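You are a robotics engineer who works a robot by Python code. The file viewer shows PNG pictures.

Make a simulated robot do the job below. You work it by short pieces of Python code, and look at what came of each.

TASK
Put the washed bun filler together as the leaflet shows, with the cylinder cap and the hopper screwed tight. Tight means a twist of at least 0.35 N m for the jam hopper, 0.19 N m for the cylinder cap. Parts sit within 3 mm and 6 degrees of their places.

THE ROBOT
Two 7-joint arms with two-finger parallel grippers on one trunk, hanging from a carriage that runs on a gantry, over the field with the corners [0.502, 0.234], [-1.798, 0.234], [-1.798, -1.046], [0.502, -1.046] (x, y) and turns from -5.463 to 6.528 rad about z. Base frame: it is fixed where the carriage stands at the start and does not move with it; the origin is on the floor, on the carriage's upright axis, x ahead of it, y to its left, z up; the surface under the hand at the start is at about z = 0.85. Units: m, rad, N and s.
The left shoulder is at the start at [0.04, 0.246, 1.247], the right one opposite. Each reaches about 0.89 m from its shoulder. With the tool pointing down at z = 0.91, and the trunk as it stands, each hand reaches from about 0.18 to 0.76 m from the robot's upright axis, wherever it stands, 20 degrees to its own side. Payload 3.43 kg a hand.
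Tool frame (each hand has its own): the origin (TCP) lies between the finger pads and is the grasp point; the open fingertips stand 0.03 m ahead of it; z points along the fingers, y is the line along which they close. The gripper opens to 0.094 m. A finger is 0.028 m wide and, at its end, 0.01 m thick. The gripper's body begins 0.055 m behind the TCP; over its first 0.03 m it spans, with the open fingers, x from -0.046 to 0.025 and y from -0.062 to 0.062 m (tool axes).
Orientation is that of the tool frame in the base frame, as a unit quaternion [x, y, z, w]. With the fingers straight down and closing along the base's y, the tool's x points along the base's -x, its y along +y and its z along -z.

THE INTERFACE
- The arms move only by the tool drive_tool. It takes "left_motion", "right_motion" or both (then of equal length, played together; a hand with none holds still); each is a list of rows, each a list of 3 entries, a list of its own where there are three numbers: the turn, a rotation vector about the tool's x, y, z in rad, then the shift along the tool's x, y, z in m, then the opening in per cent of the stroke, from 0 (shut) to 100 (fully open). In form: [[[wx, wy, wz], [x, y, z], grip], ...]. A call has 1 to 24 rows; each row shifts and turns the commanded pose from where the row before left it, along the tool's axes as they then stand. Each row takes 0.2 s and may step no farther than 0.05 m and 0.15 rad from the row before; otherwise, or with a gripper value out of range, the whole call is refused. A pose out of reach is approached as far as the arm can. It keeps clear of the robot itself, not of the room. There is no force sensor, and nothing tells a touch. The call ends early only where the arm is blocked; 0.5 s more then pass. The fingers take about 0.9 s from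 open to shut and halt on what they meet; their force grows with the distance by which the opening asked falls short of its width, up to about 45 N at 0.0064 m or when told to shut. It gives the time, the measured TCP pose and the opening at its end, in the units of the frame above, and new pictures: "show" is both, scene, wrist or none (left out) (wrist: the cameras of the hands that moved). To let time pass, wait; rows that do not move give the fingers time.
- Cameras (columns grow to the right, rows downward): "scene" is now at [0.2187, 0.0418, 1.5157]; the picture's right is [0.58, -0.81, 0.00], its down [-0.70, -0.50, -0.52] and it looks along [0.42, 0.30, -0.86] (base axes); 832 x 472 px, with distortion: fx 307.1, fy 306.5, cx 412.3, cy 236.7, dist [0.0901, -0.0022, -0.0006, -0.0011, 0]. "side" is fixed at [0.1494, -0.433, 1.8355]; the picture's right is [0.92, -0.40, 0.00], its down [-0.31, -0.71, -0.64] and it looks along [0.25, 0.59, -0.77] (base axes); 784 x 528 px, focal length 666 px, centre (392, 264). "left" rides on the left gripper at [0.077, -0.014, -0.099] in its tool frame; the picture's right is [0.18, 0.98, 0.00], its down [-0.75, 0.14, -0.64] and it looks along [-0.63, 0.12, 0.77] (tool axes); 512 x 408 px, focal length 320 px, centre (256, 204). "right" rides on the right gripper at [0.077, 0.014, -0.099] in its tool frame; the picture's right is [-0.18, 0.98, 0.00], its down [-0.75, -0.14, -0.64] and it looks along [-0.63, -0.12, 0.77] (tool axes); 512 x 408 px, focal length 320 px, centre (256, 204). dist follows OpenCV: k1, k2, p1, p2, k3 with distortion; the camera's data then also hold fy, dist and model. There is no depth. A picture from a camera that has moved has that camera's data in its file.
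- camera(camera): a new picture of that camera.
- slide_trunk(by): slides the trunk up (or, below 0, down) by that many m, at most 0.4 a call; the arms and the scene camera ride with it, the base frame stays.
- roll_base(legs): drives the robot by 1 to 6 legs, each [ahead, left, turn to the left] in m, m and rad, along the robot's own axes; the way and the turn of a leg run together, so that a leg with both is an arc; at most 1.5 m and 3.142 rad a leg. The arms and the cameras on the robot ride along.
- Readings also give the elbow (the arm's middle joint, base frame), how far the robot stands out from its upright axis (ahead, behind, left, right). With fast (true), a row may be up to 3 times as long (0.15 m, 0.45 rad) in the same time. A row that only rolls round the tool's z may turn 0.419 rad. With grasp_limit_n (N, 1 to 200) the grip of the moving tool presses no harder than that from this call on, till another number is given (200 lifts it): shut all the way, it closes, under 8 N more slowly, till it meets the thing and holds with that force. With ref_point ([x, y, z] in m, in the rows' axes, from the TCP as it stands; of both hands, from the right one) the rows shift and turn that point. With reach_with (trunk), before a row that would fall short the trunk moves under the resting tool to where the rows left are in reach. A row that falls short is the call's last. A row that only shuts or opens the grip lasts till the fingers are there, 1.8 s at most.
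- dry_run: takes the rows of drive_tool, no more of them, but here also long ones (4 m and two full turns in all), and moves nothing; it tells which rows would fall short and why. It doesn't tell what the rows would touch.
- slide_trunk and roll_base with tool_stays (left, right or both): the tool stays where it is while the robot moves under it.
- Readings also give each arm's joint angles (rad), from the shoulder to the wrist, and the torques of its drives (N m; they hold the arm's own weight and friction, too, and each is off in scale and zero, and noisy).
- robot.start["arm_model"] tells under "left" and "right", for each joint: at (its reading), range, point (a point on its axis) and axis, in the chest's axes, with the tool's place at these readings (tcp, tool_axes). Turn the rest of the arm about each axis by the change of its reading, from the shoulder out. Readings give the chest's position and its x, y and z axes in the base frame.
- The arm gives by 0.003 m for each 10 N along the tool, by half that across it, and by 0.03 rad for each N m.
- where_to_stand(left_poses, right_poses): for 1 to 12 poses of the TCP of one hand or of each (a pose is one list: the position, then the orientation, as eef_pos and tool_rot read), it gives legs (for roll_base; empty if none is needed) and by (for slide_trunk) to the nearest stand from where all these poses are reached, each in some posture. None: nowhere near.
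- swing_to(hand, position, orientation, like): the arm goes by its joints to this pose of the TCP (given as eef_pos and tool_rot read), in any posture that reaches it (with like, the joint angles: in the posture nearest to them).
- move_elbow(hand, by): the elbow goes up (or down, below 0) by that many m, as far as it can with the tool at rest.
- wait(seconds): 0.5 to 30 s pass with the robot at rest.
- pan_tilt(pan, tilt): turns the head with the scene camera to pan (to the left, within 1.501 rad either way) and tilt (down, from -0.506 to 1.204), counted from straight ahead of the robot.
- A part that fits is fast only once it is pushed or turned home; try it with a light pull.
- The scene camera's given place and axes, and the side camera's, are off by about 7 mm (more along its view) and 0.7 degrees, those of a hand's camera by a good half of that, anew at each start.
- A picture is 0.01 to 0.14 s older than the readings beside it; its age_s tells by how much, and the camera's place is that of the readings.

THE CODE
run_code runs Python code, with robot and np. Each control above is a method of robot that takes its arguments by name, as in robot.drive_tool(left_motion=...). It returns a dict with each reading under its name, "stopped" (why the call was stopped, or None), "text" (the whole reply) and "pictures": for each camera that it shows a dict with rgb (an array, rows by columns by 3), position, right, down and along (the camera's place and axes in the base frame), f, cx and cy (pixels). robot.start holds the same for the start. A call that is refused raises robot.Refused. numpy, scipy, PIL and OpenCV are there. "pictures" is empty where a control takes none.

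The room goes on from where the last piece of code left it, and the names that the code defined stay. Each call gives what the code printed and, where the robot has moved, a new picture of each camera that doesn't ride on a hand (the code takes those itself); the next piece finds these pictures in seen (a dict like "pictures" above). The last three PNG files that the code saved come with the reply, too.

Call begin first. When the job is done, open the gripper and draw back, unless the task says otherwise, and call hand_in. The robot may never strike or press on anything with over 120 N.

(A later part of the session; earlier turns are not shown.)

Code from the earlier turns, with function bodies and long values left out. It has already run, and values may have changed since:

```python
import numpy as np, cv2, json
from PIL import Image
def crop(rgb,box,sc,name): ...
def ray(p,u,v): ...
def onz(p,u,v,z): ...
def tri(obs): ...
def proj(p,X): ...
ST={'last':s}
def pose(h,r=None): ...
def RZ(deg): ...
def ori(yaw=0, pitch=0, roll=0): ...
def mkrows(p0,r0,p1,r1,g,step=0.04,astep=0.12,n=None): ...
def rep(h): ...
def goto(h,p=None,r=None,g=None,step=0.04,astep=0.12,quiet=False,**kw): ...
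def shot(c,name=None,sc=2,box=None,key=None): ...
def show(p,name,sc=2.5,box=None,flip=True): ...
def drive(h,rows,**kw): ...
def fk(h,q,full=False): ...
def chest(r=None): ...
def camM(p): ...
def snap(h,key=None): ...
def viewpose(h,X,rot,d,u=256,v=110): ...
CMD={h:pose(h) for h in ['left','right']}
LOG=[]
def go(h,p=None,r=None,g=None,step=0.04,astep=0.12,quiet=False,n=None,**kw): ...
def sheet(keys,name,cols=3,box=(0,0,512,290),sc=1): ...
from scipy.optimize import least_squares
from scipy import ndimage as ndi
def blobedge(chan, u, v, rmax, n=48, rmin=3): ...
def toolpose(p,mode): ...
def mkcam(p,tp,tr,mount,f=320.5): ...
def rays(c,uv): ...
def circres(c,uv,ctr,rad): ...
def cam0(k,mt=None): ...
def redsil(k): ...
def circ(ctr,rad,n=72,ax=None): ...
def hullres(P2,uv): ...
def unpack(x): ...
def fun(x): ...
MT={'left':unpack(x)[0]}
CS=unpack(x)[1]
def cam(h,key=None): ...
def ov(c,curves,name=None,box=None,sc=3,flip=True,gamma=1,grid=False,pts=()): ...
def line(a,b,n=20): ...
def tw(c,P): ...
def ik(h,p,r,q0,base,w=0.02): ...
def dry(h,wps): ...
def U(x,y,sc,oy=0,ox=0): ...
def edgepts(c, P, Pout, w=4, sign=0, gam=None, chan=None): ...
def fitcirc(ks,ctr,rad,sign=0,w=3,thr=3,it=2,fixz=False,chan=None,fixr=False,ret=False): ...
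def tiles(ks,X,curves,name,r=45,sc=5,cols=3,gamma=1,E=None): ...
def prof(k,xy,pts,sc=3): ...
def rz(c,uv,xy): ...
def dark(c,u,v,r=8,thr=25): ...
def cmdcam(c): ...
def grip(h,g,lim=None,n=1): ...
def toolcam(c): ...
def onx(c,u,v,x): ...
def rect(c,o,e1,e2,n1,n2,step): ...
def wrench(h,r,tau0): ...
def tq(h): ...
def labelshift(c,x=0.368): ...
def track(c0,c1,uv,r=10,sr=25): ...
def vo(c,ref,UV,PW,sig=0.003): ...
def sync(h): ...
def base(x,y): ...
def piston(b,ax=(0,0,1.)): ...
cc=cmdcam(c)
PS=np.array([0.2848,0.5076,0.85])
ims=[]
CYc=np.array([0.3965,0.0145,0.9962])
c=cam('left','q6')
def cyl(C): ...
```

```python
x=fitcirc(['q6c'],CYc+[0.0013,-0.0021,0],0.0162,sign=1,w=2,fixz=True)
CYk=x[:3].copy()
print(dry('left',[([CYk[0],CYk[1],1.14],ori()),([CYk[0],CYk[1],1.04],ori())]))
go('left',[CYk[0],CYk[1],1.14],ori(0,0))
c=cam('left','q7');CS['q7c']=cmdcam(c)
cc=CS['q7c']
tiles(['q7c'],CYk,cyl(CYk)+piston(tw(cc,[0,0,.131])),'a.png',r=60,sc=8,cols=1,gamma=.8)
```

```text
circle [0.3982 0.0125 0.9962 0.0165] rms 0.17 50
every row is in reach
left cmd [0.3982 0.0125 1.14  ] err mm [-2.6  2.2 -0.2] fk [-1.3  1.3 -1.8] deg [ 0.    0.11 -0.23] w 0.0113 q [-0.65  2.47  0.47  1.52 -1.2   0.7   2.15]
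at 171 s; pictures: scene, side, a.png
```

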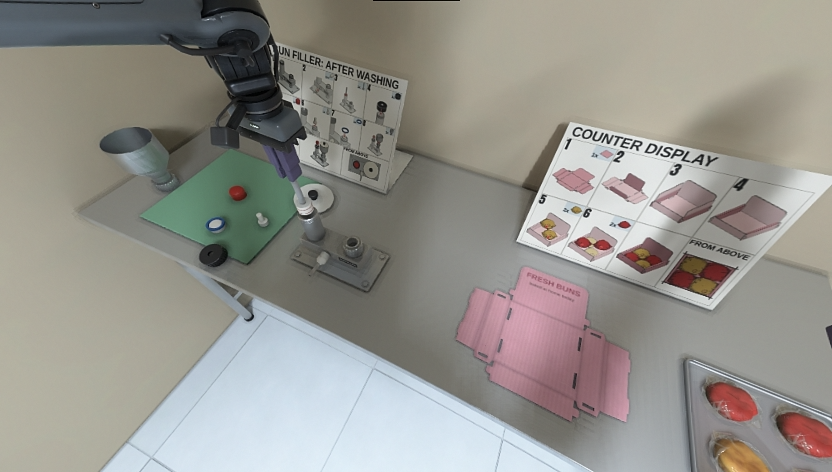

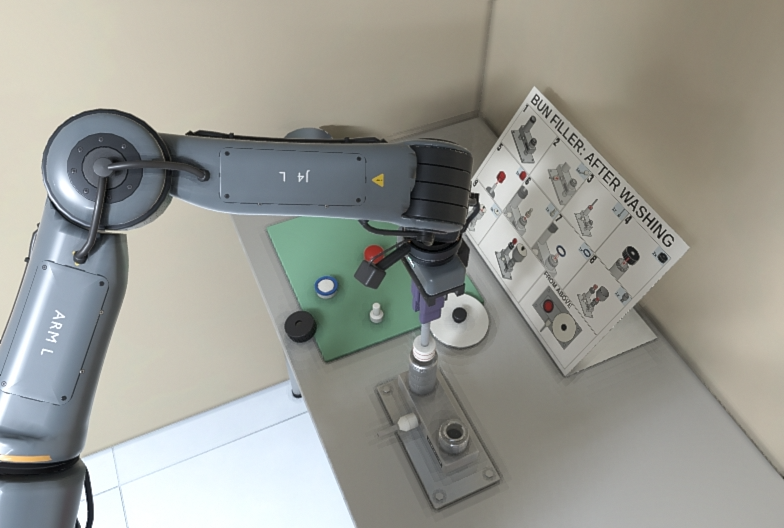

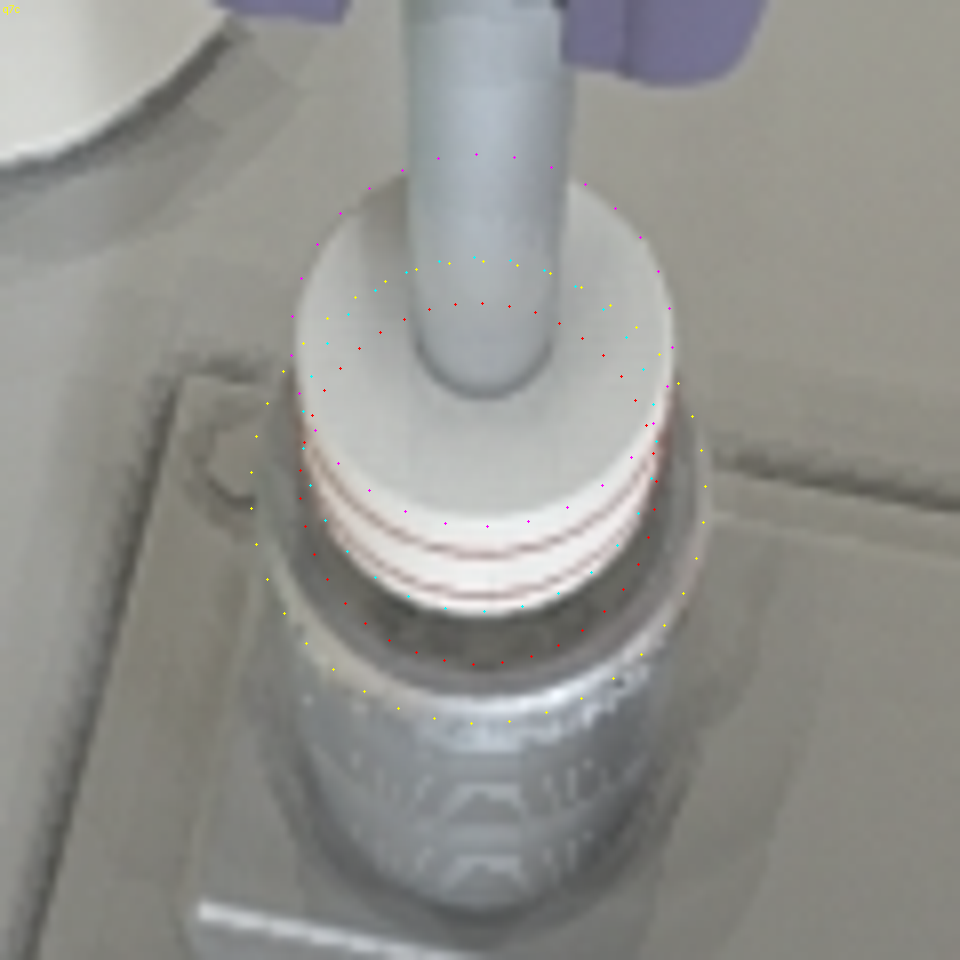

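```python
def descend(h,xy,zs,ro,fmax,t0=None,n=2,pic=None):
    t0=tq(h) if t0 is None else t0
    for z in zs:
        go(h,[xy[0],xy[1],z],ro,n=n,quiet=True);w,dt=wrench(h,ST['last'],t0);l=LOG[-1]
        print('z %.4f'%z,'err',np.round(((l[3]+l[5])/2-l[1])*1e3,1),'rot',np.round(np.degrees((l[4]*l[2].inv()).as_rotvec()),2),'F',np.round(w[:3],1),'M',np.round(w[3:],2),'t7 %.2f'%dt[6],'w',ST['last'][h+'_gripper_width'],pic(z) if pic else '')
        if -w[2]>fmax:return z
go('left',[CYk[0],CYk[1],1.132],ori());t0_=tq('left')
descend('left',CYk,[1.128,1.124,1.120,1.114,1.106,1.096,1.086,1.076,1.068,1.062],ori(),12,t0_)
c=cam('left','q8');CS['q8c']=cmdcam(c);cc=CS['q8c']
tiles(['q8c'],CYk,cyl(CYk),'a.png',r=80,sc=6,cols=1,gamma=.8)
```

```text
left cmd [0.3982 0.0125 1.132 ] err mm [-2.8  2.1 -0.4] fk [-1.4  1.7 -1. ] deg [ 0.    0.11 -0.23] w 0.0113 q [-0.66  2.46  0.47  1.52 -1.19  0.68  2.16]
z 1.1280 err [-2.1  0.7 -0.1] rot [ 0.    0.11 -0.23] F [ 1.1  0.1 -1.3] M [0.07 0.11 0.04] t7 0.04 w 0.0113 
z 1.1240 err [-1.3  1.6  0.4] rot [ 0.    0.11 -0.23] F [ 0.7 -0.3 -0.7] M [ 0.13  0.04 -0.05] t7 -0.05 w 0.0113 
z 1.1200 err [-1.   1.3 -0.3] rot [ 0.    0.11 -0.23] F [ 0.5 -0.9 -0.9] M [ 0.21 -0.05  0.03] t7 0.03 w 0.0113 
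z 1.1140 err [-1.9  1.5  0.5] rot [ 0.    0.11 -0.23] F [-0.1 -0.2 -1.9] M [ 0.03 -0.13  0.01] t7 0.01 w 0.0113 
z 1.1060 err [-2.2  2.2 -1. ] rot [ 0.    0.11 -0.23] F [ 0.4  0.4 -0.7] M [-0.07  0.12 -0.04] t7 -0.04 w 0.0113 
z 1.0960 err [-1.4  1.2 -1.5] rot [ 0.    0.11 -0.23] F [-0.2 -1.  -0.2] M [ 0.2   0.06 -0.  ] t7 0.00 w 0.0113 
z 1.0860 err [-1.6  1.3 -1.5] rot [ 0.    0.34 -0.34] F [-0.3 -0.9 -1.3] M [ 0.27 -0.31  0.03] t7 0.03 w 0.0113 
z 1.0760 err [-1.1  1.3  0.3] rot [ 0.11  0.23 -0.34] F [-1.4 -1.7 -0.5] M [ 0.32 -0.33 -0.  ] t7 0.00 w 0.0113 
z 1.0680 err [-2.   1.5 -0.2] rot [ 0.11  0.23 -0.23] F [-1.7 -1.3 -0.5] M [ 0.2  -0.28 -0.01] t7 -0.01 w 0.0113 
z 1.0620 err [-1.1  1.8 -0.6] rot [ 0.    0.34 -0.34] F [-1.4 -1.5 -1. ] M [ 0.33 -0.54  0.02] t7 0.02 w 0.0113
at 180 s; pictures: scene, side, a.png
```

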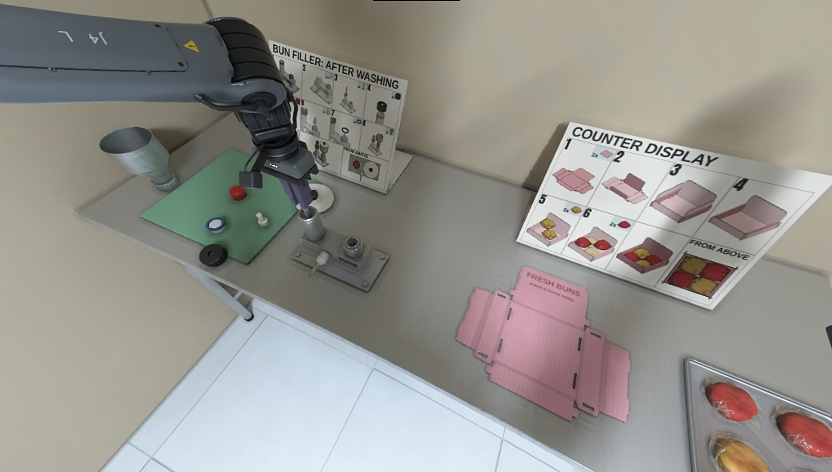

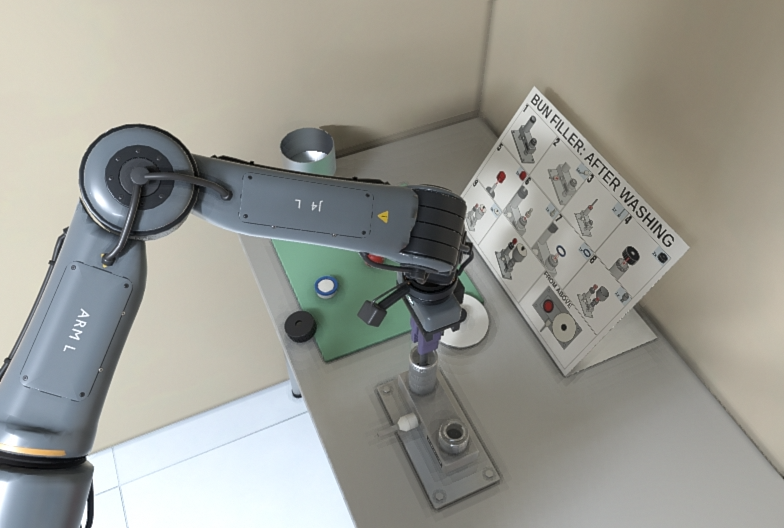

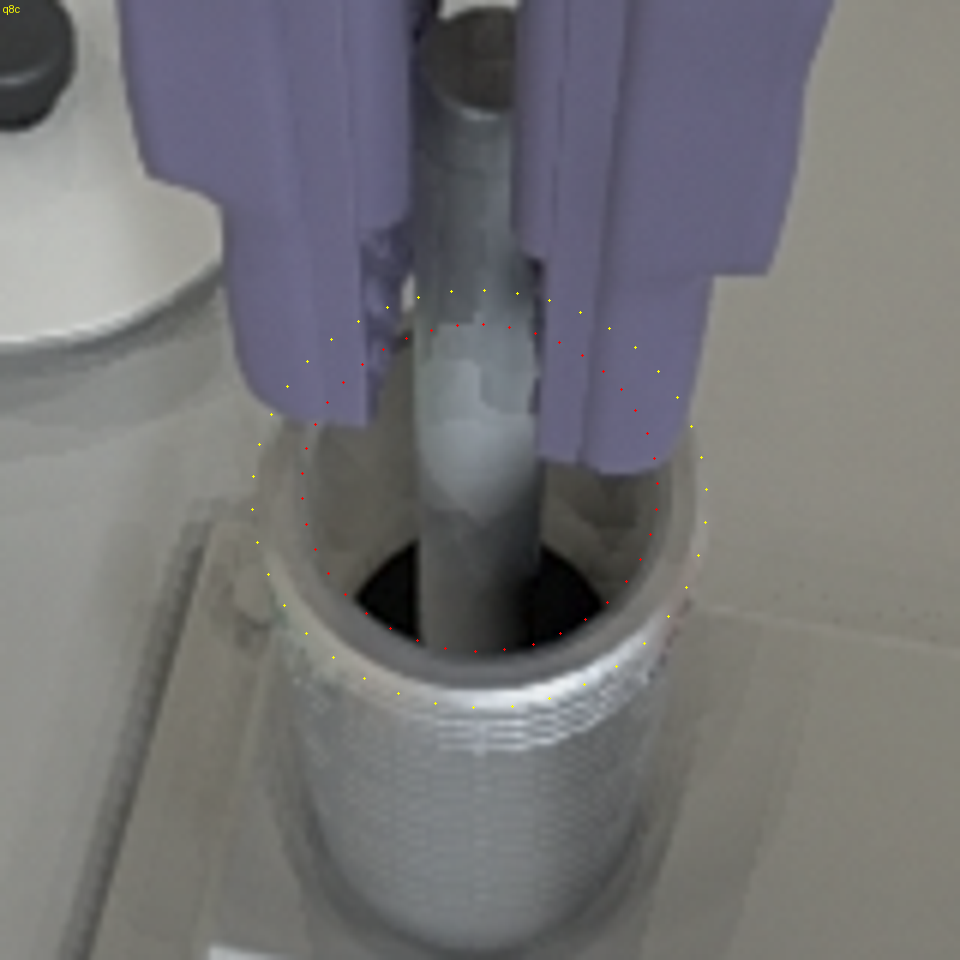

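```python
z=descend('left',CYk+[0,-0.0003,0],[1.058,1.055,1.052,1.049,1.046,1.043,1.040,1.037,1.034],ori(),12,t0_)
c=cam('left','q8');CS['q8c']=cmdcam(c);cc=CS['q8c']
tiles(['q8c'],CYk,cyl(CYk),'a.png',r=80,sc=6,cols=1,gamma=.8)
```

```text
z 1.0580 err [-1.4  1.7 -0.6] rot [ 0.11  0.23 -0.34] F [-2.7 -2.  -1.8] M [ 0.4  -0.65 -0.02] t7 -0.01 w 0.0113 
z 1.0550 err [-1.6  2.3 -0.6] rot [ 0.11  0.23 -0.34] F [-0.8 -0.8 -0.9] M [ 0.12 -0.06 -0.03] t7 -0.03 w 0.0113 
z 1.0520 err [-1.6  1.6 -1.1] rot [ 0.11  0.23 -0.34] F [-1.5 -1.8 -1.6] M [ 0.37 -0.41  0.03] t7 0.04 w 0.0113 
z 1.0490 err [-1.4  1.7  1.3] rot [ 0.    0.23 -0.34] F [ 0.7 -0.7 -6.7] M [ 0.19 -0.06 -0.1 ] t7 -0.10 w 0.0113 
z 1.0460 err [-0.9  1.9  4.4] rot [ 0.    0.34 -0.34] F [  1.6  -1.  -10.5] M [ 0.32 -0.12 -0.03] t7 -0.03 w 0.0113 
z 1.0430 err [0.6 1.7 8.4] rot [ 0.    0.46 -0.23] F [  4.6  -1.  -18. ] M [ 0.27 -0.11 -0.01] t7 -0.01 w 0.0113
at 184 s; pictures: scene, side, a.png
```

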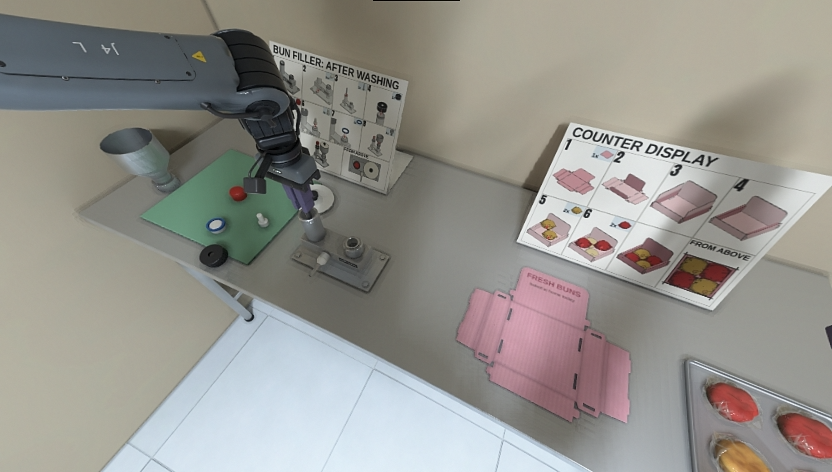

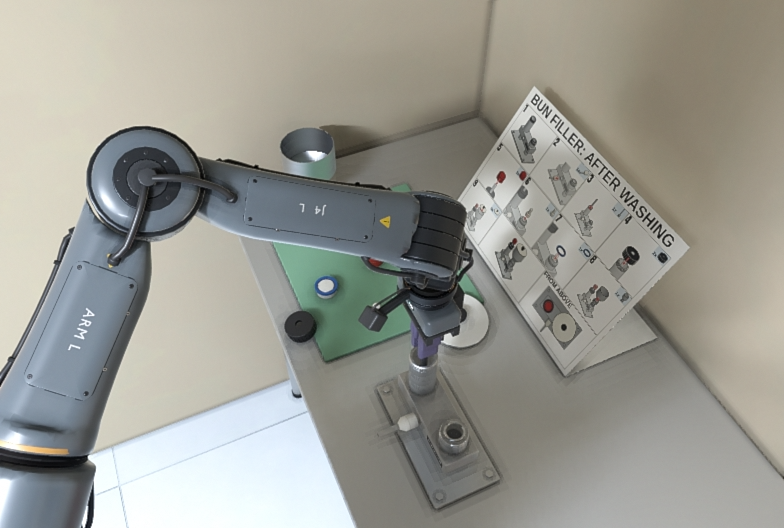

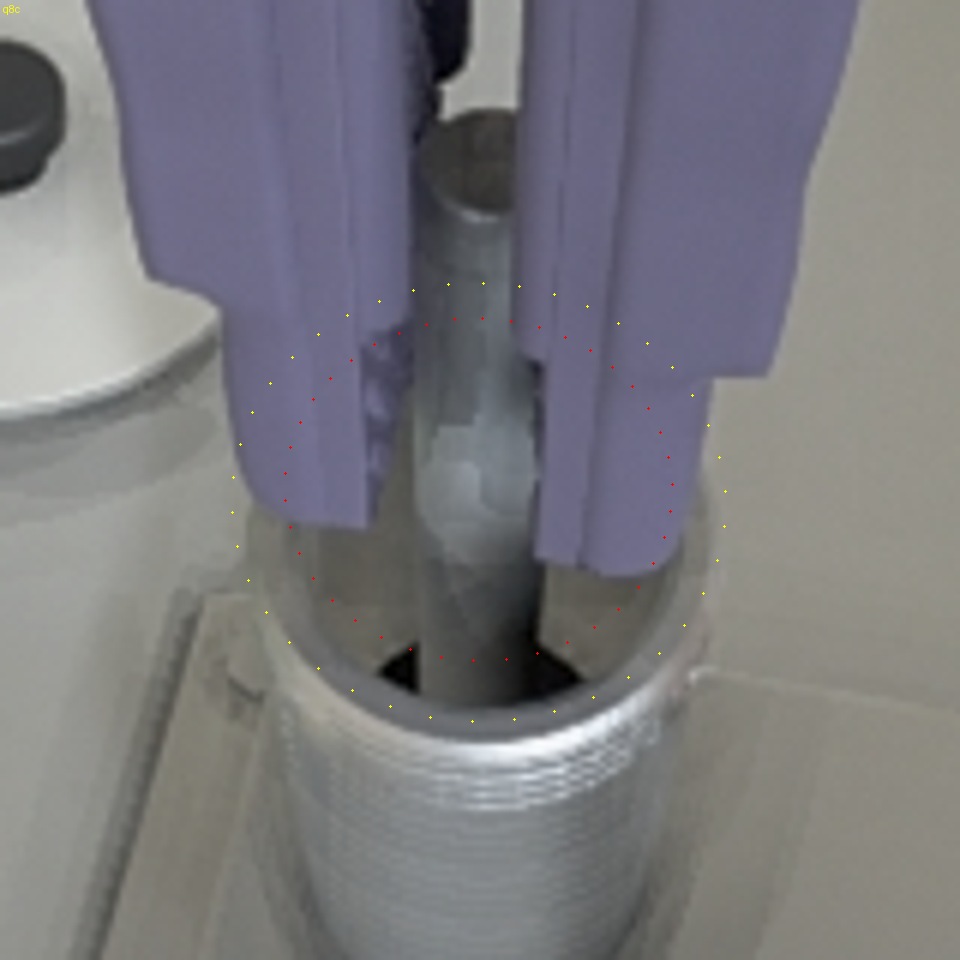

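```python
go('left',[CYk[0],CYk[1]-0.0003,1.0508],ori(),n=2)
grip('left',30,n=2)
go('left',[CYk[0],CYk[1],1.10],ori(),step=0.02)
go('left',[CYk[0],CYk[1],1.10],ori(),g=80,n=3)
c=cam('left','q9');CS['q9c']=cmdcam(c)
go('left',[CYk[0],CYk[1],1.10],ori(-90))
c=cam('left','q10');CS['q10c']=cmdcam(c)
tiles(['q9c','q10c'],CYk+[0,0,.025],cyl(CYk)+[circ(CYk+[0,0,.052],.005,16)],'a.png',r=60,sc=6,cols=2,gamma=.8)
```

```text
left cmd [0.3982 0.0122 1.0508] err mm [-2.1  1.7 -0.9] fk [-1.2  2.8  0.4] deg [ 0.23  0.46 -0.11] w 0.0113 q [-0.8   2.41  0.48  1.57 -1.07  0.55  2.24]
grip left 0.0279 tq [19.03, 7.66, 6.14, -4.57, 0.1, -0.09, -0.09]
left cmd [0.3982 0.0125 1.1   ] err mm [-0.7  0.5 -1. ] fk [-0.4  1.7 -1.5] deg [ 0.23  0.   -0.34] w 0.0279 q [-0.71  2.44  0.48  1.55 -1.14  0.62  2.21]
left cmd [0.3982 0.0125 1.1   ] err mm [-0.6  0.5 -0.9] fk [ 0.5  1.7 -0.8] deg [ 0.23  0.   -0.34] w 0.0752 q [-0.71  2.44  0.48  1.55 -1.14  0.62  2.21]
left cmd [0.3982 0.0125 1.1   ] err mm [-0.2  1.4 -0.2] fk [-0.3  2.1 -0.3] deg [ 0.    0.   -0.57] w 0.0752 q [-0.7   2.45  0.46  1.56 -1.12  0.64  0.64]
at 192 s; pictures: scene, side, a.png
```

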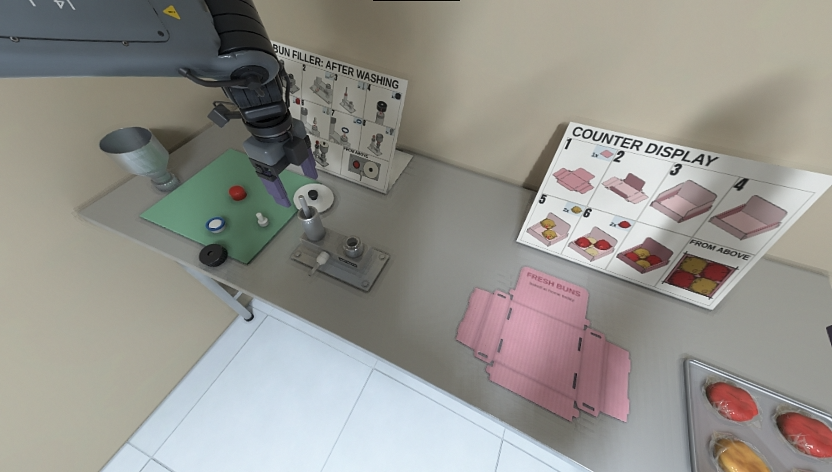

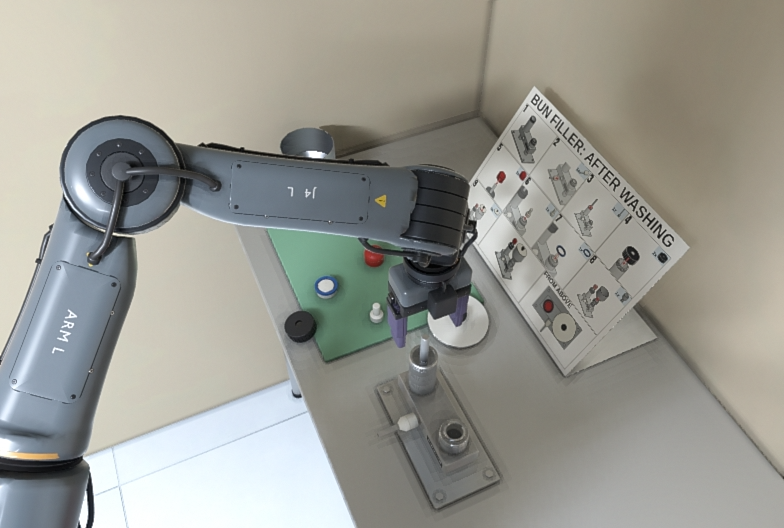

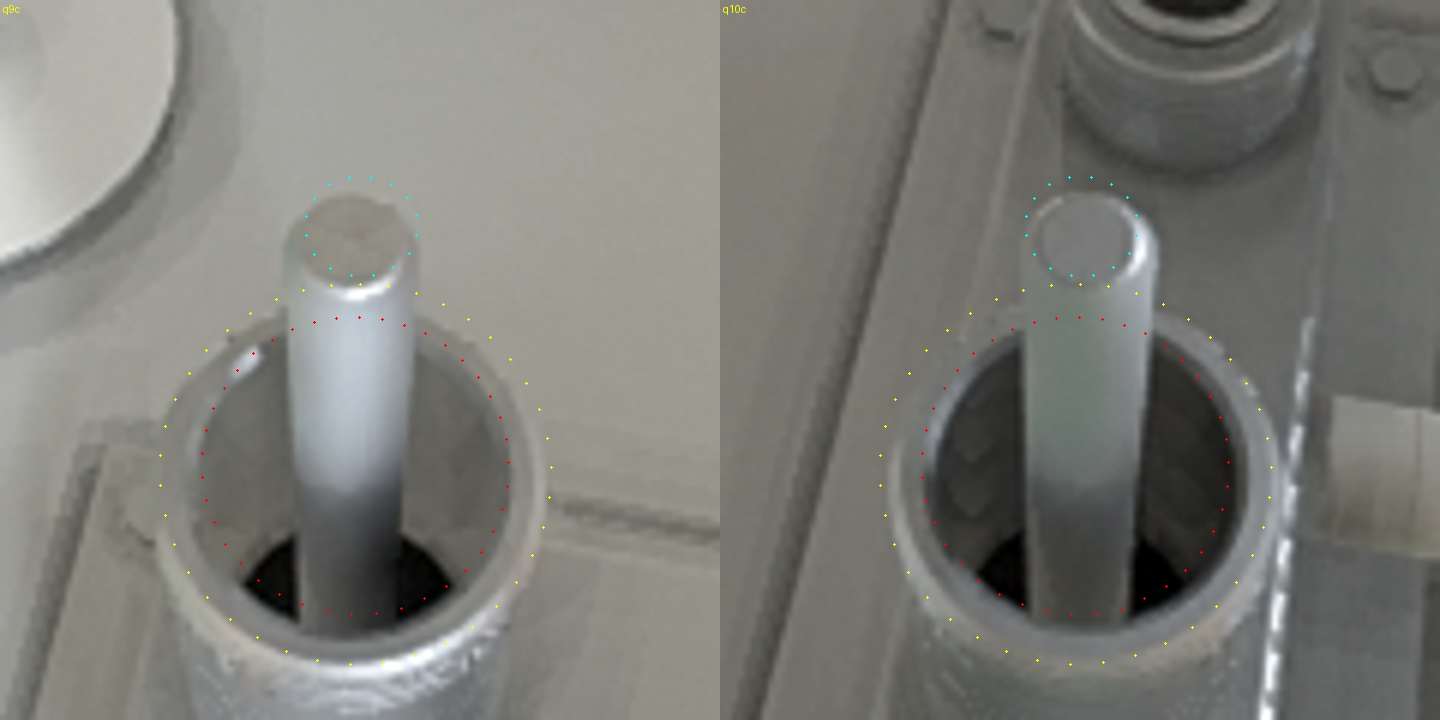

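```python
def axv(a,b): 
    v=np.array([a,b,1.]);return v/np.linalg.norm(v)
def fitsolid(ks,x0,model,w=4,thr=5,it=3,sign=1,prior=None,shift=True,chan=None,mask=None,fs=.6):
    # model(x)->3D pts whose convex hull is the silhouette
    x=np.r_[x0,np.zeros(2*len(ks))];n=len(x0)
    for _ in range(it):
        E={}
        for i,k in enumerate(ks):
            c=CS[k];P2=proj(c,model(x[:n]))+x[n+2*i:n+2*i+2];g=c['rgb'].astype(float).mean(2) if chan is None else chan(c['rgb'].astype(float))
            hull=cv2.convexHull(P2.astype(np.float32))[:,0].astype(float);hull=np.vstack([hull,hull[:1]])
            sl=np.r_[0,np.cumsum(np.linalg.norm(np.diff(hull,axis=0),axis=1))];tt=np.linspace(0,sl[-1],70,endpoint=False)
            uv=np.stack([np.interp(tt,sl,hull[:,j]) for j in (0,1)],1);t=np.roll(uv,-1,0)-np.roll(uv,1,0);nn=np.stack([t[:,1],-t[:,0]],1);nn/=np.linalg.norm(nn,axis=1)[:,None];nn*=np.sign(((uv-uv.mean(0))*nn).sum(1))[:,None]
            ss=np.arange(-w,w+.01,.1);out=[]
            for q,m in zip(uv,nn):
                if not(3<q[0]<c['rgb'].shape[1]-3 and 3<q[1]<c['rgb'].shape[0]-3):continue
                xy=q+ss[:,None]*m-.5;val=ndi.map_coordinates(g,[xy[:,1],xy[:,0]],order=1,mode='nearest');d=ndi.gaussian_filter1d(val,6,order=1,mode='nearest')*10;d=np.abs(d) if sign==0 else d*sign
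                j=np.argmax(d)
                if d[j]>thr and 2<j<len(ss)-3:out.append(q+ss[j]*m)
            E[k]=np.array(out)
            if mask:E[k]=E[k][mask(k,E[k])]
        def f(y):
            P=model(y[:n]);return np.concatenate([hullres(proj(CS[k],P)+y[n+2*i:n+2*i+2],E[k]) for i,k in enumerate(ks)]+[y[n:]*(0.5 if shift else 100)]+([prior(y[:n])] if prior else []))
        so=least_squares(f,x,x_scale=np.r_[np.ones(n)*.001,np.ones(2*len(ks))],loss='soft_l1',f_scale=fs);x=so.x
    print('solid',x[:n],'shifts',np.round(x[n:],1),'med res',np.median(np.abs(so.fun)).round(2));return x[:n],E
def capm(x):
    ax=axv(x[3],x[4]);return np.vstack([circ(x[:3],x[5]-.001,60,ax),circ(x[:3]-ax*.002,x[5],60,ax),circ(x[:3]-ax*x[6],x[5],60,ax)])
ks=['p1','n2','c5','c11','q1','p2']
xc,E=fitsolid(ks,[0.2636,0.2277,0.8747,-0.15,0,0.027,0.022],capm,w=5,thr=4,it=4)
print(np.degrees(xc[3:5]))
ax=axv(*xc[3:5]);tiles(ks,xc[:3],[circ(xc[:3],xc[5]-.001,40,ax),circ(xc[:3],.0065,16,ax),circ(xc[:3]-ax*xc[6],xc[5],40,ax)],'a.png',r=62,sc=4,gamma=.6)
```

```text
solid [ 0.265   0.2273  0.8746 -0.2106  0.0012  0.027   0.0213] shifts [ 0.7 -0.5  1.1 -0.2 -1.9 -0.6 -0.6 -1.4 -1.  -0.3 -0.2 -0.7] med res 0.21
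[-12.0653   0.0695]
at 192 s; pictures: a.png
```

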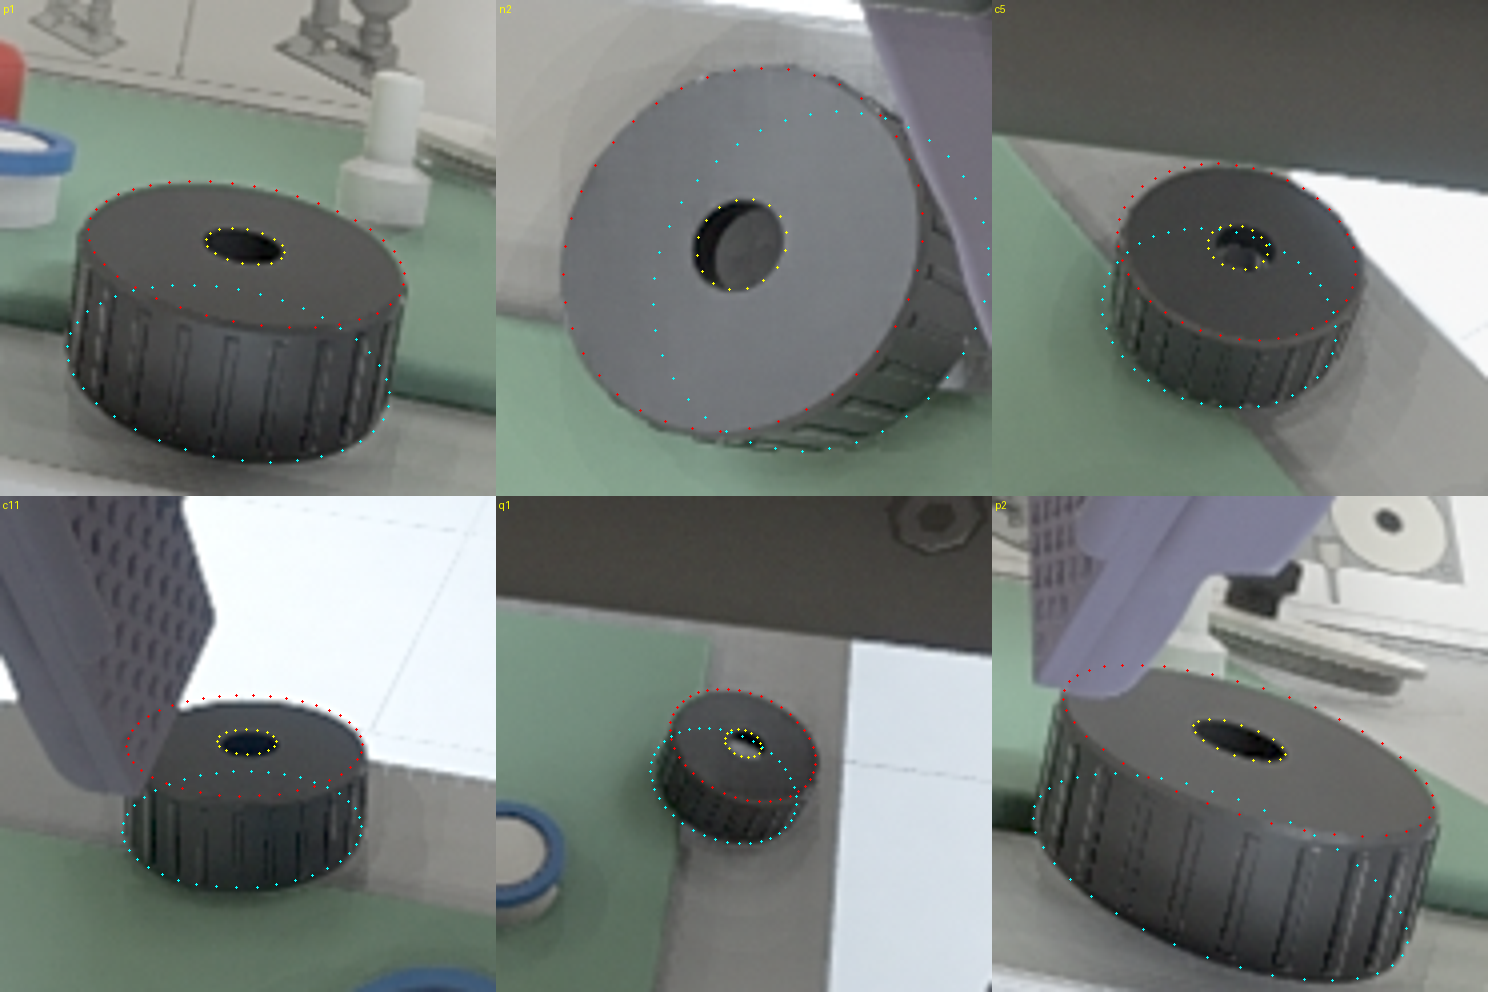

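```python
axc=axv(*xc[3:5]);Rc=ori(0,12);Ct=xc[:3].copy()
wps=[([0.33,0.15,1.11],ori(-30)),(Ct+axc*0.12,Rc),(Ct+axc*0.06,Rc),(Ct+axc*0.013,Rc)]
t=dry('left',wps);print(t)
if 'every row' in t:
    for P,ro in wps[:-1]:go('left',P,ro,g=85)
    c=cam('left','k1');CS['k1c']=cmdcam(c)
    x1,E=fitsolid(['k1c'],xc,capm,w=5,thr=4,shift=False,prior=lambda y:np.r_[(y[2]-xc[2])*2e3,(y[3:5]-xc[3:5])*100,(y[5:]-xc[5:])*1e4])
    ax=axv(*x1[3:5]);tiles(['k1c'],xc[:3],[circ(x1[:3],x1[5]-.001,40,ax),circ(x1[:3],.0065,16,ax),circ(x1[:3]-ax*x1[6],x1[5],40,ax)],'a.png',r=80,sc=5,gamma=.6,cols=1)
```

```text
every row is in reach
left cmd [0.33 0.15 1.11] err mm [1.6 2.3 0.4] fk [1.2 3.1 1.4] deg [-0.17 -0.19 -0.13] w 0.0803 q [-0.47  2.25  0.18  1.51 -1.21  0.62  1.34]
left cmd [0.2403 0.2274 0.992 ] err mm [2.5 1.8 2.9] fk [3.5 1.8 2.6] deg [-0.22  0.07 -0.14] w 0.0803 q [ 0.29  1.88 -0.59  1.71 -1.03  0.24  1.68]
left cmd [0.2527 0.2274 0.9333] err mm [-0.7  2.2  1.4] fk [2.4 2.2 0.4] deg [-0.09  0.18 -0.24] w 0.0803 q [ 0.21  1.74 -0.56  1.63 -1.    0.13  1.63]
solid [ 0.2629  0.2257  0.8733 -0.211   0.0008  0.0269  0.0213] shifts [ 0. -0.] med res 0.2
at 197 s; pictures: scene, side, a.png
```

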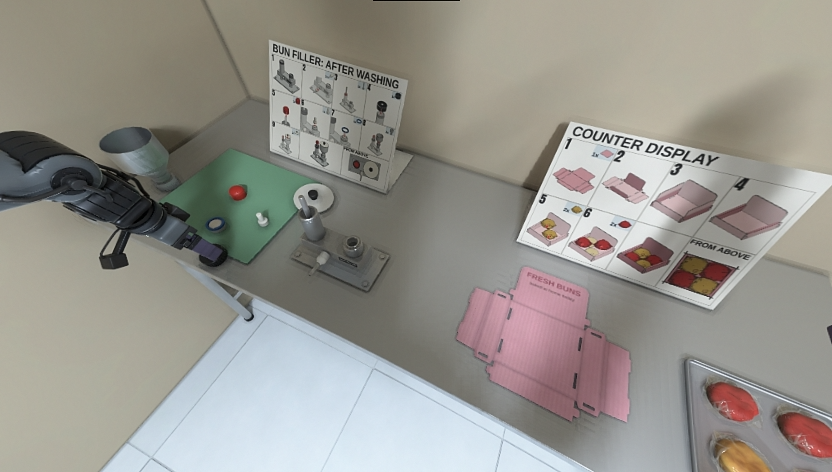

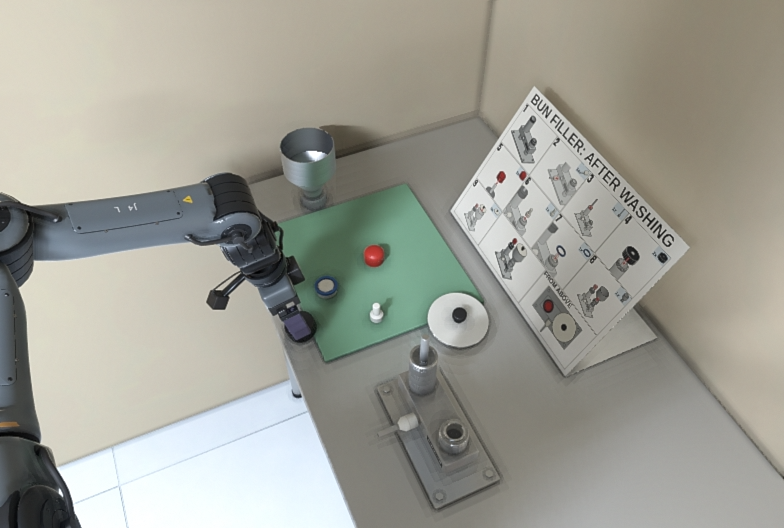

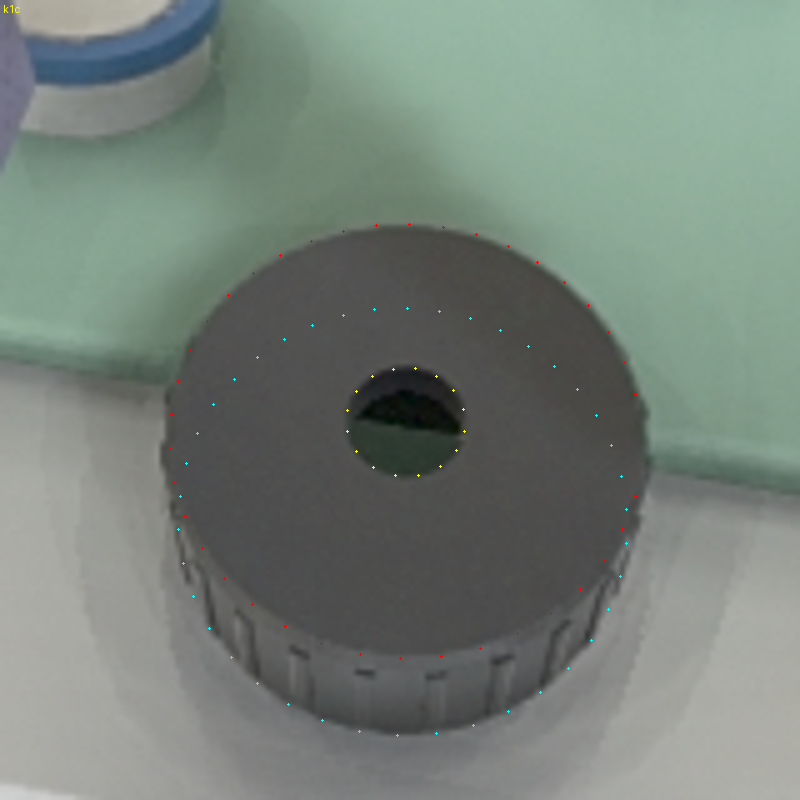

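```python
Ct=x1[:3].copy()
go('left',Ct+axc*0.0135,Rc,g=72,step=0.012);Pg=CMD['left'][0].copy()
cam('left','k2')
grip('left',0,6);grip('left',0,40,2)
cam('left','k3')
go('left',Pg+axc*0.05,Rc,step=0.015)
cam('left','k4')
def capv(x):
    ax=axv(x[3],x[4]);ax=ax if x[2]>0.5 else ax*-1
    return [circ(x[:3],x[5]-.001,40,ax),circ(x[:3],.0065,16,ax),circ(x[:3]-ax*x[6],x[5],40,ax)]
for k in ['k2','k3','k4']:
    CS[k+'t']=mkcam(CS[k],np.array([0,0,1.0]),ori(),MT['left'])
xh=np.array([0,0,1-.0135,0,0,.027,.0213])
tiles(['k2t','k3t','k4t'],xh[:3]-[0,0,.005],capv(xh),'a.png',r=85,sc=3,gamma=.6,cols=3)
```

```text
left cmd [0.2601 0.2257 0.8865] err mm [1.8 3.3 0.7] fk [ 3.3  3.2 -0.1] deg [-0.22  0.18 -0.14] w 0.0675 q [ 0.18  1.6  -0.53  1.55 -1.02  0.04  1.56]
grip left 0.0512 tq [9.75, 20.72, 8.57, -1.37, 0.54, -0.02, -0.05]
grip left 0.0508 tq [9.05, 20.51, 8.33, -1.14, 0.47, -0.01, -0.03]
left cmd [0.2498 0.2258 0.9354] err mm [0.1 2.  1.1] fk [2.  2.  0.8] deg [-0.22  0.18 -0.14] w 0.0506 q [ 0.22  1.76 -0.58  1.66 -0.98  0.14  1.64]
at 202 s; pictures: scene, side, a.png
```

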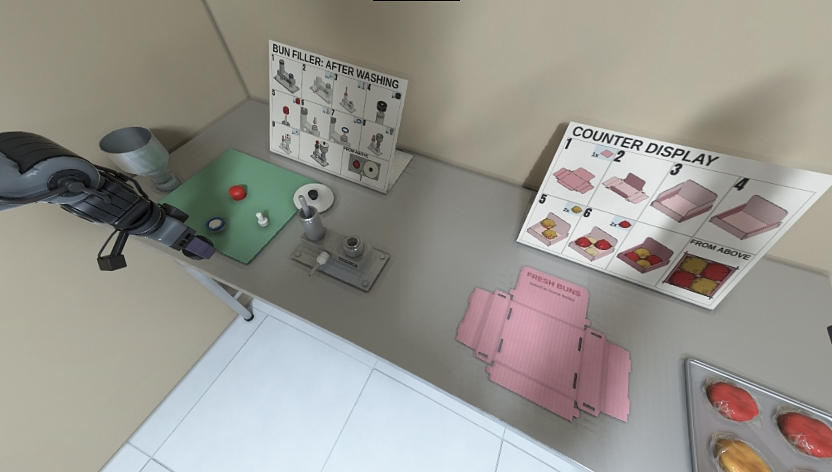

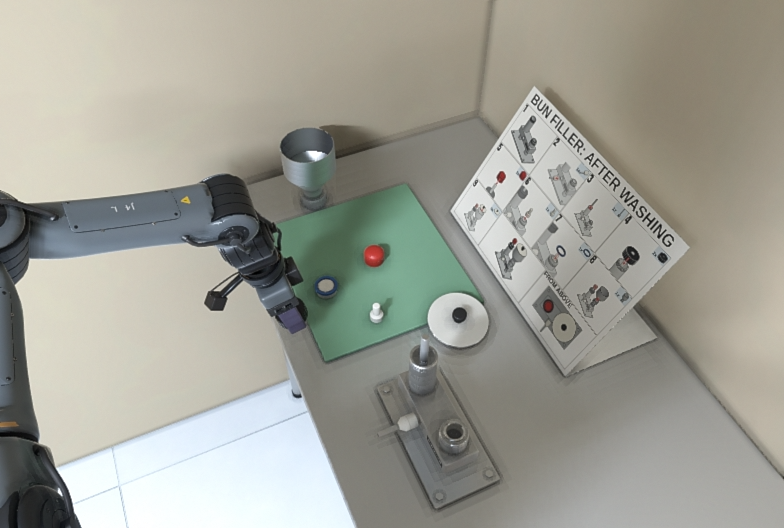

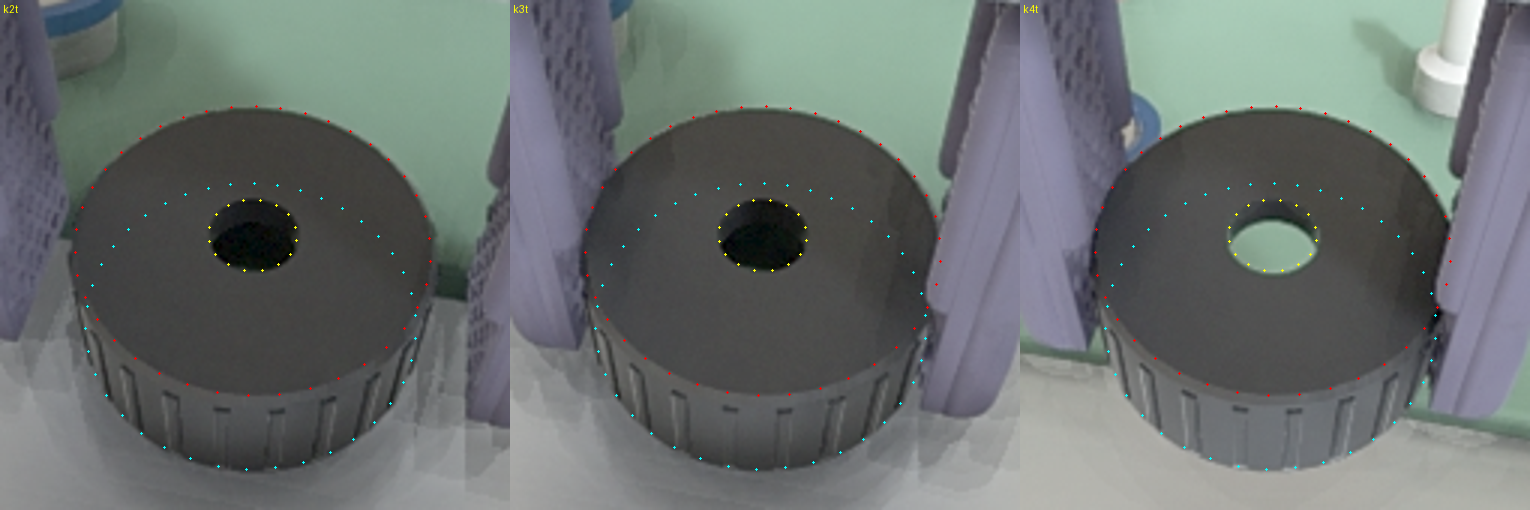

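```python
Y0=30
fw=RZ(Y0).apply([1,0,0.])
CYk=np.array([0.3972,0.0130,0.9962])
wps=[([0.27,0.22,1.06],ori(0,5)),([0.34,0.12,1.13],ori(10)),(np.r_[CYk[:2],1.11]+fw*0.025,ori(Y0))]
t=dry('left',wps);print(t)
if 'every row' in t:
    for P,ro in wps:go('left',P,ro)
    c=cam('left','k5');CS['k5c']=cmdcam(c)
    tiles(['k5c'],CYk+[0,0,.025],cyl(CYk)+[circ(CYk+[0,0,.051],.0047,16)],'a.png',r=70,sc=7,cols=1,gamma=.8)
```

```text
every row is in reach
left cmd [0.27 0.22 1.06] err mm [1.2 3.  1.3] fk [1.6 2.7 2. ] deg [-0.22  0.19 -0.24] w 0.0506 q [-0.18  2.   -0.08  1.56 -1.21  0.42  1.68]
left cmd [0.34 0.12 1.13] err mm [2.8 2.5 1.6] fk [2.7 1.1 1.5] deg [ 0.09  0.24 -0.13] w 0.0506 q [-0.5   2.28  0.28  1.52 -1.27  0.63  2.07]
left cmd [0.4189 0.0255 1.11  ] err mm [-1.1  1.1  2. ] fk [-0.   0.4  2.3] deg [ 0.16  0.28 -0.57] w 0.0506 q [-0.78  2.46  0.53  1.4  -1.22  0.66  2.61]
at 206 s; pictures: scene, side, a.png
```

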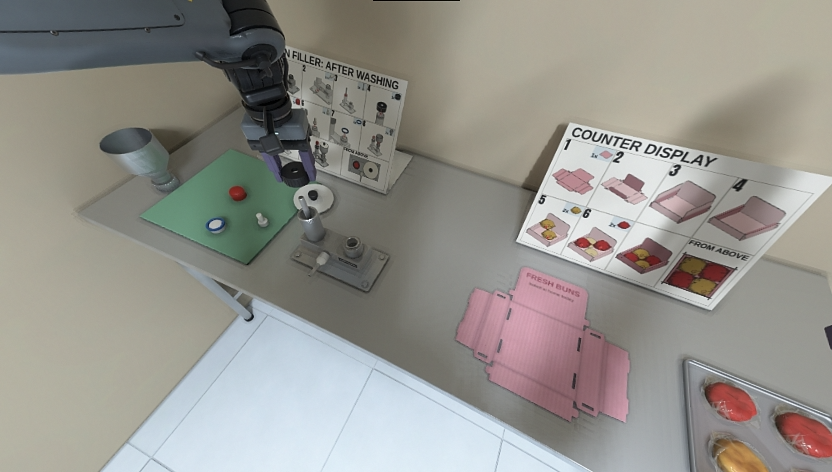

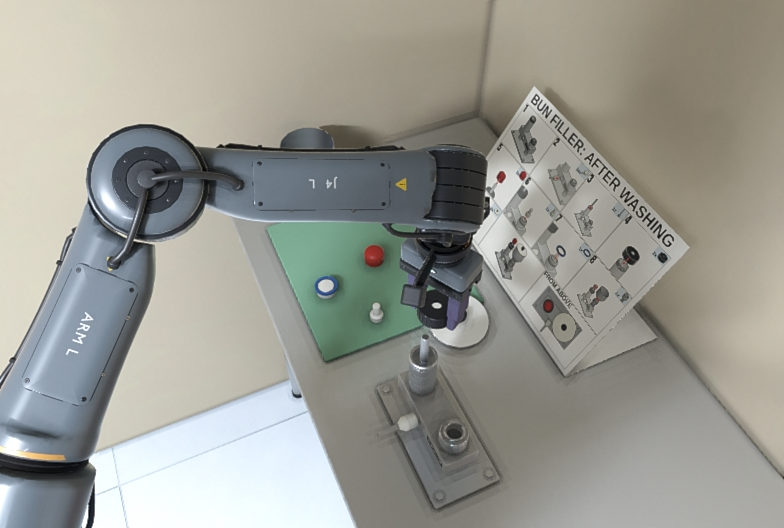

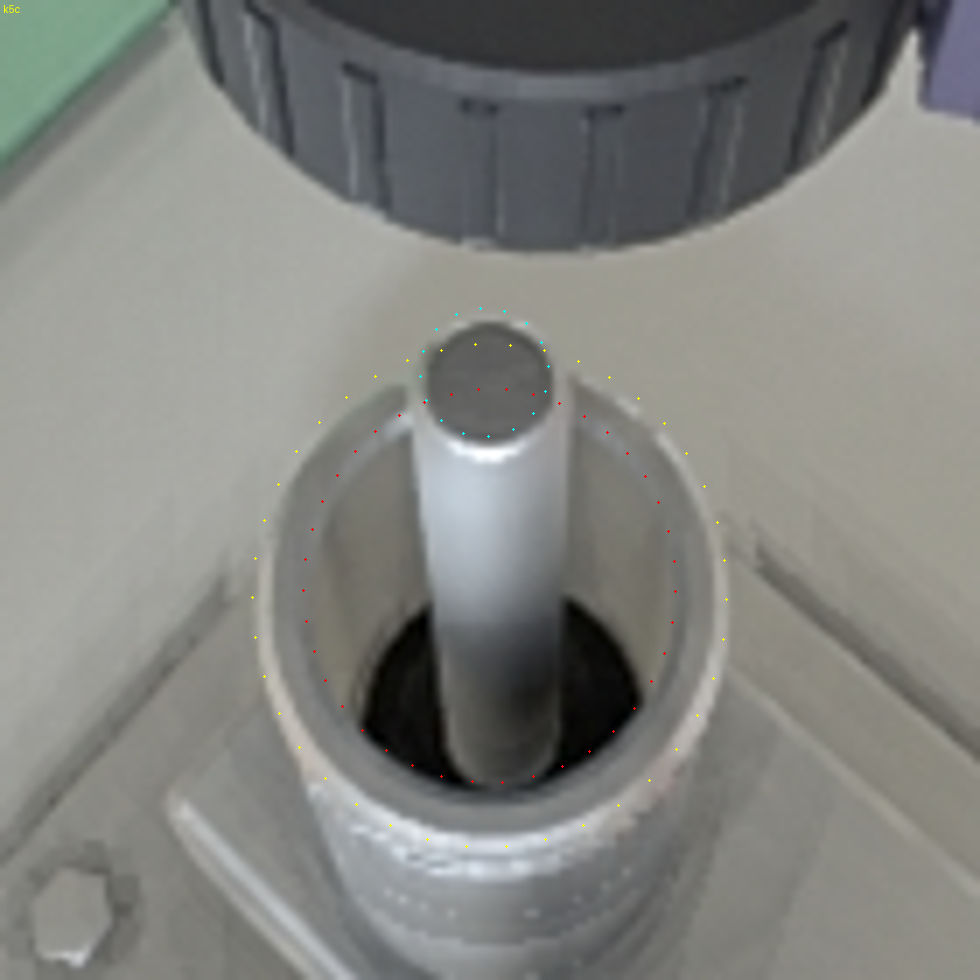

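```python
CYk=np.array([0.3971,0.0126,0.9962]);Rk=ori(Y0)
go('left',np.r_[CYk[:2],1.10],Rk);go('left',np.r_[CYk[:2],1.075],Rk,step=0.012);t0_=tq('left')
z=descend('left',CYk,[1.069,1.066,1.063,1.060,1.057,1.054],Rk,5,t0_)
c=cam('left','k6');CS['k6c']=cmdcam(c)
tiles(['k6c'],np.r_[CYk[:2],1.03],[circ(CYk+[0,0,.050],.0047,16)],'a.png',r=90,sc=5,cols=1,gamma=.7)
```

```text
left cmd [0.3971 0.0126 1.1   ] err mm [-0.8  0.8  3.1] fk [-0.7  0.   3.1] deg [ 0.05  0.25 -0.09] w 0.0506 q [-0.74  2.4   0.56  1.54 -1.22  0.59  2.7 ]
left cmd [0.3971 0.0126 1.075 ] err mm [-0.9  2.   2.1] fk [-0.9  1.5  0.6] deg [ 0.02  0.36 -0.09] w 0.0506 q [-0.78  2.38  0.55  1.55 -1.18  0.55  2.72]
z 1.0690 err [-0.9  1.5  1. ] rot [ 0.05  0.25 -0.09] F [-0.6 -1.2  0.9] M [ 0.2  -0.07 -0.  ] t7 0.00 w 0.0506 
z 1.0660 err [-0.9  1.6  0.2] rot [ 0.05  0.25 -0.09] F [ 0.3 -0.1  0.4] M [0.04 0.14 0.  ] t7 0.00 w 0.0506 
z 1.0630 err [-0.3  1.   0.9] rot [ 0.05  0.25 -0.09] F [ 0.3 -0.1 -0.2] M [0.01 0.09 0.04] t7 0.04 w 0.0506 
z 1.0600 err [-0.6  1.   1.2] rot [ 0.05  0.25 -0.09] F [-0.1 -1.2 -0.1] M [0.17 0.03 0.05] t7 0.05 w 0.0506 
z 1.0570 err [-0.5 -0.1  2.3] rot [ 0.05  0.25 -0.09] F [ 0.3 -1.4  1.3] M [ 0.33  0.24 -0.01] t7 -0.01 w 0.0506 
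z 1.0540 err [-0.9  1.8  1.1] rot [ 0.02  0.36 -0.09] F [ 0.1 -1.5  0.5] M [0.37 0.09 0.06] t7 0.06 w 0.0506
at 212 s; pictures: scene, side, a.png
```

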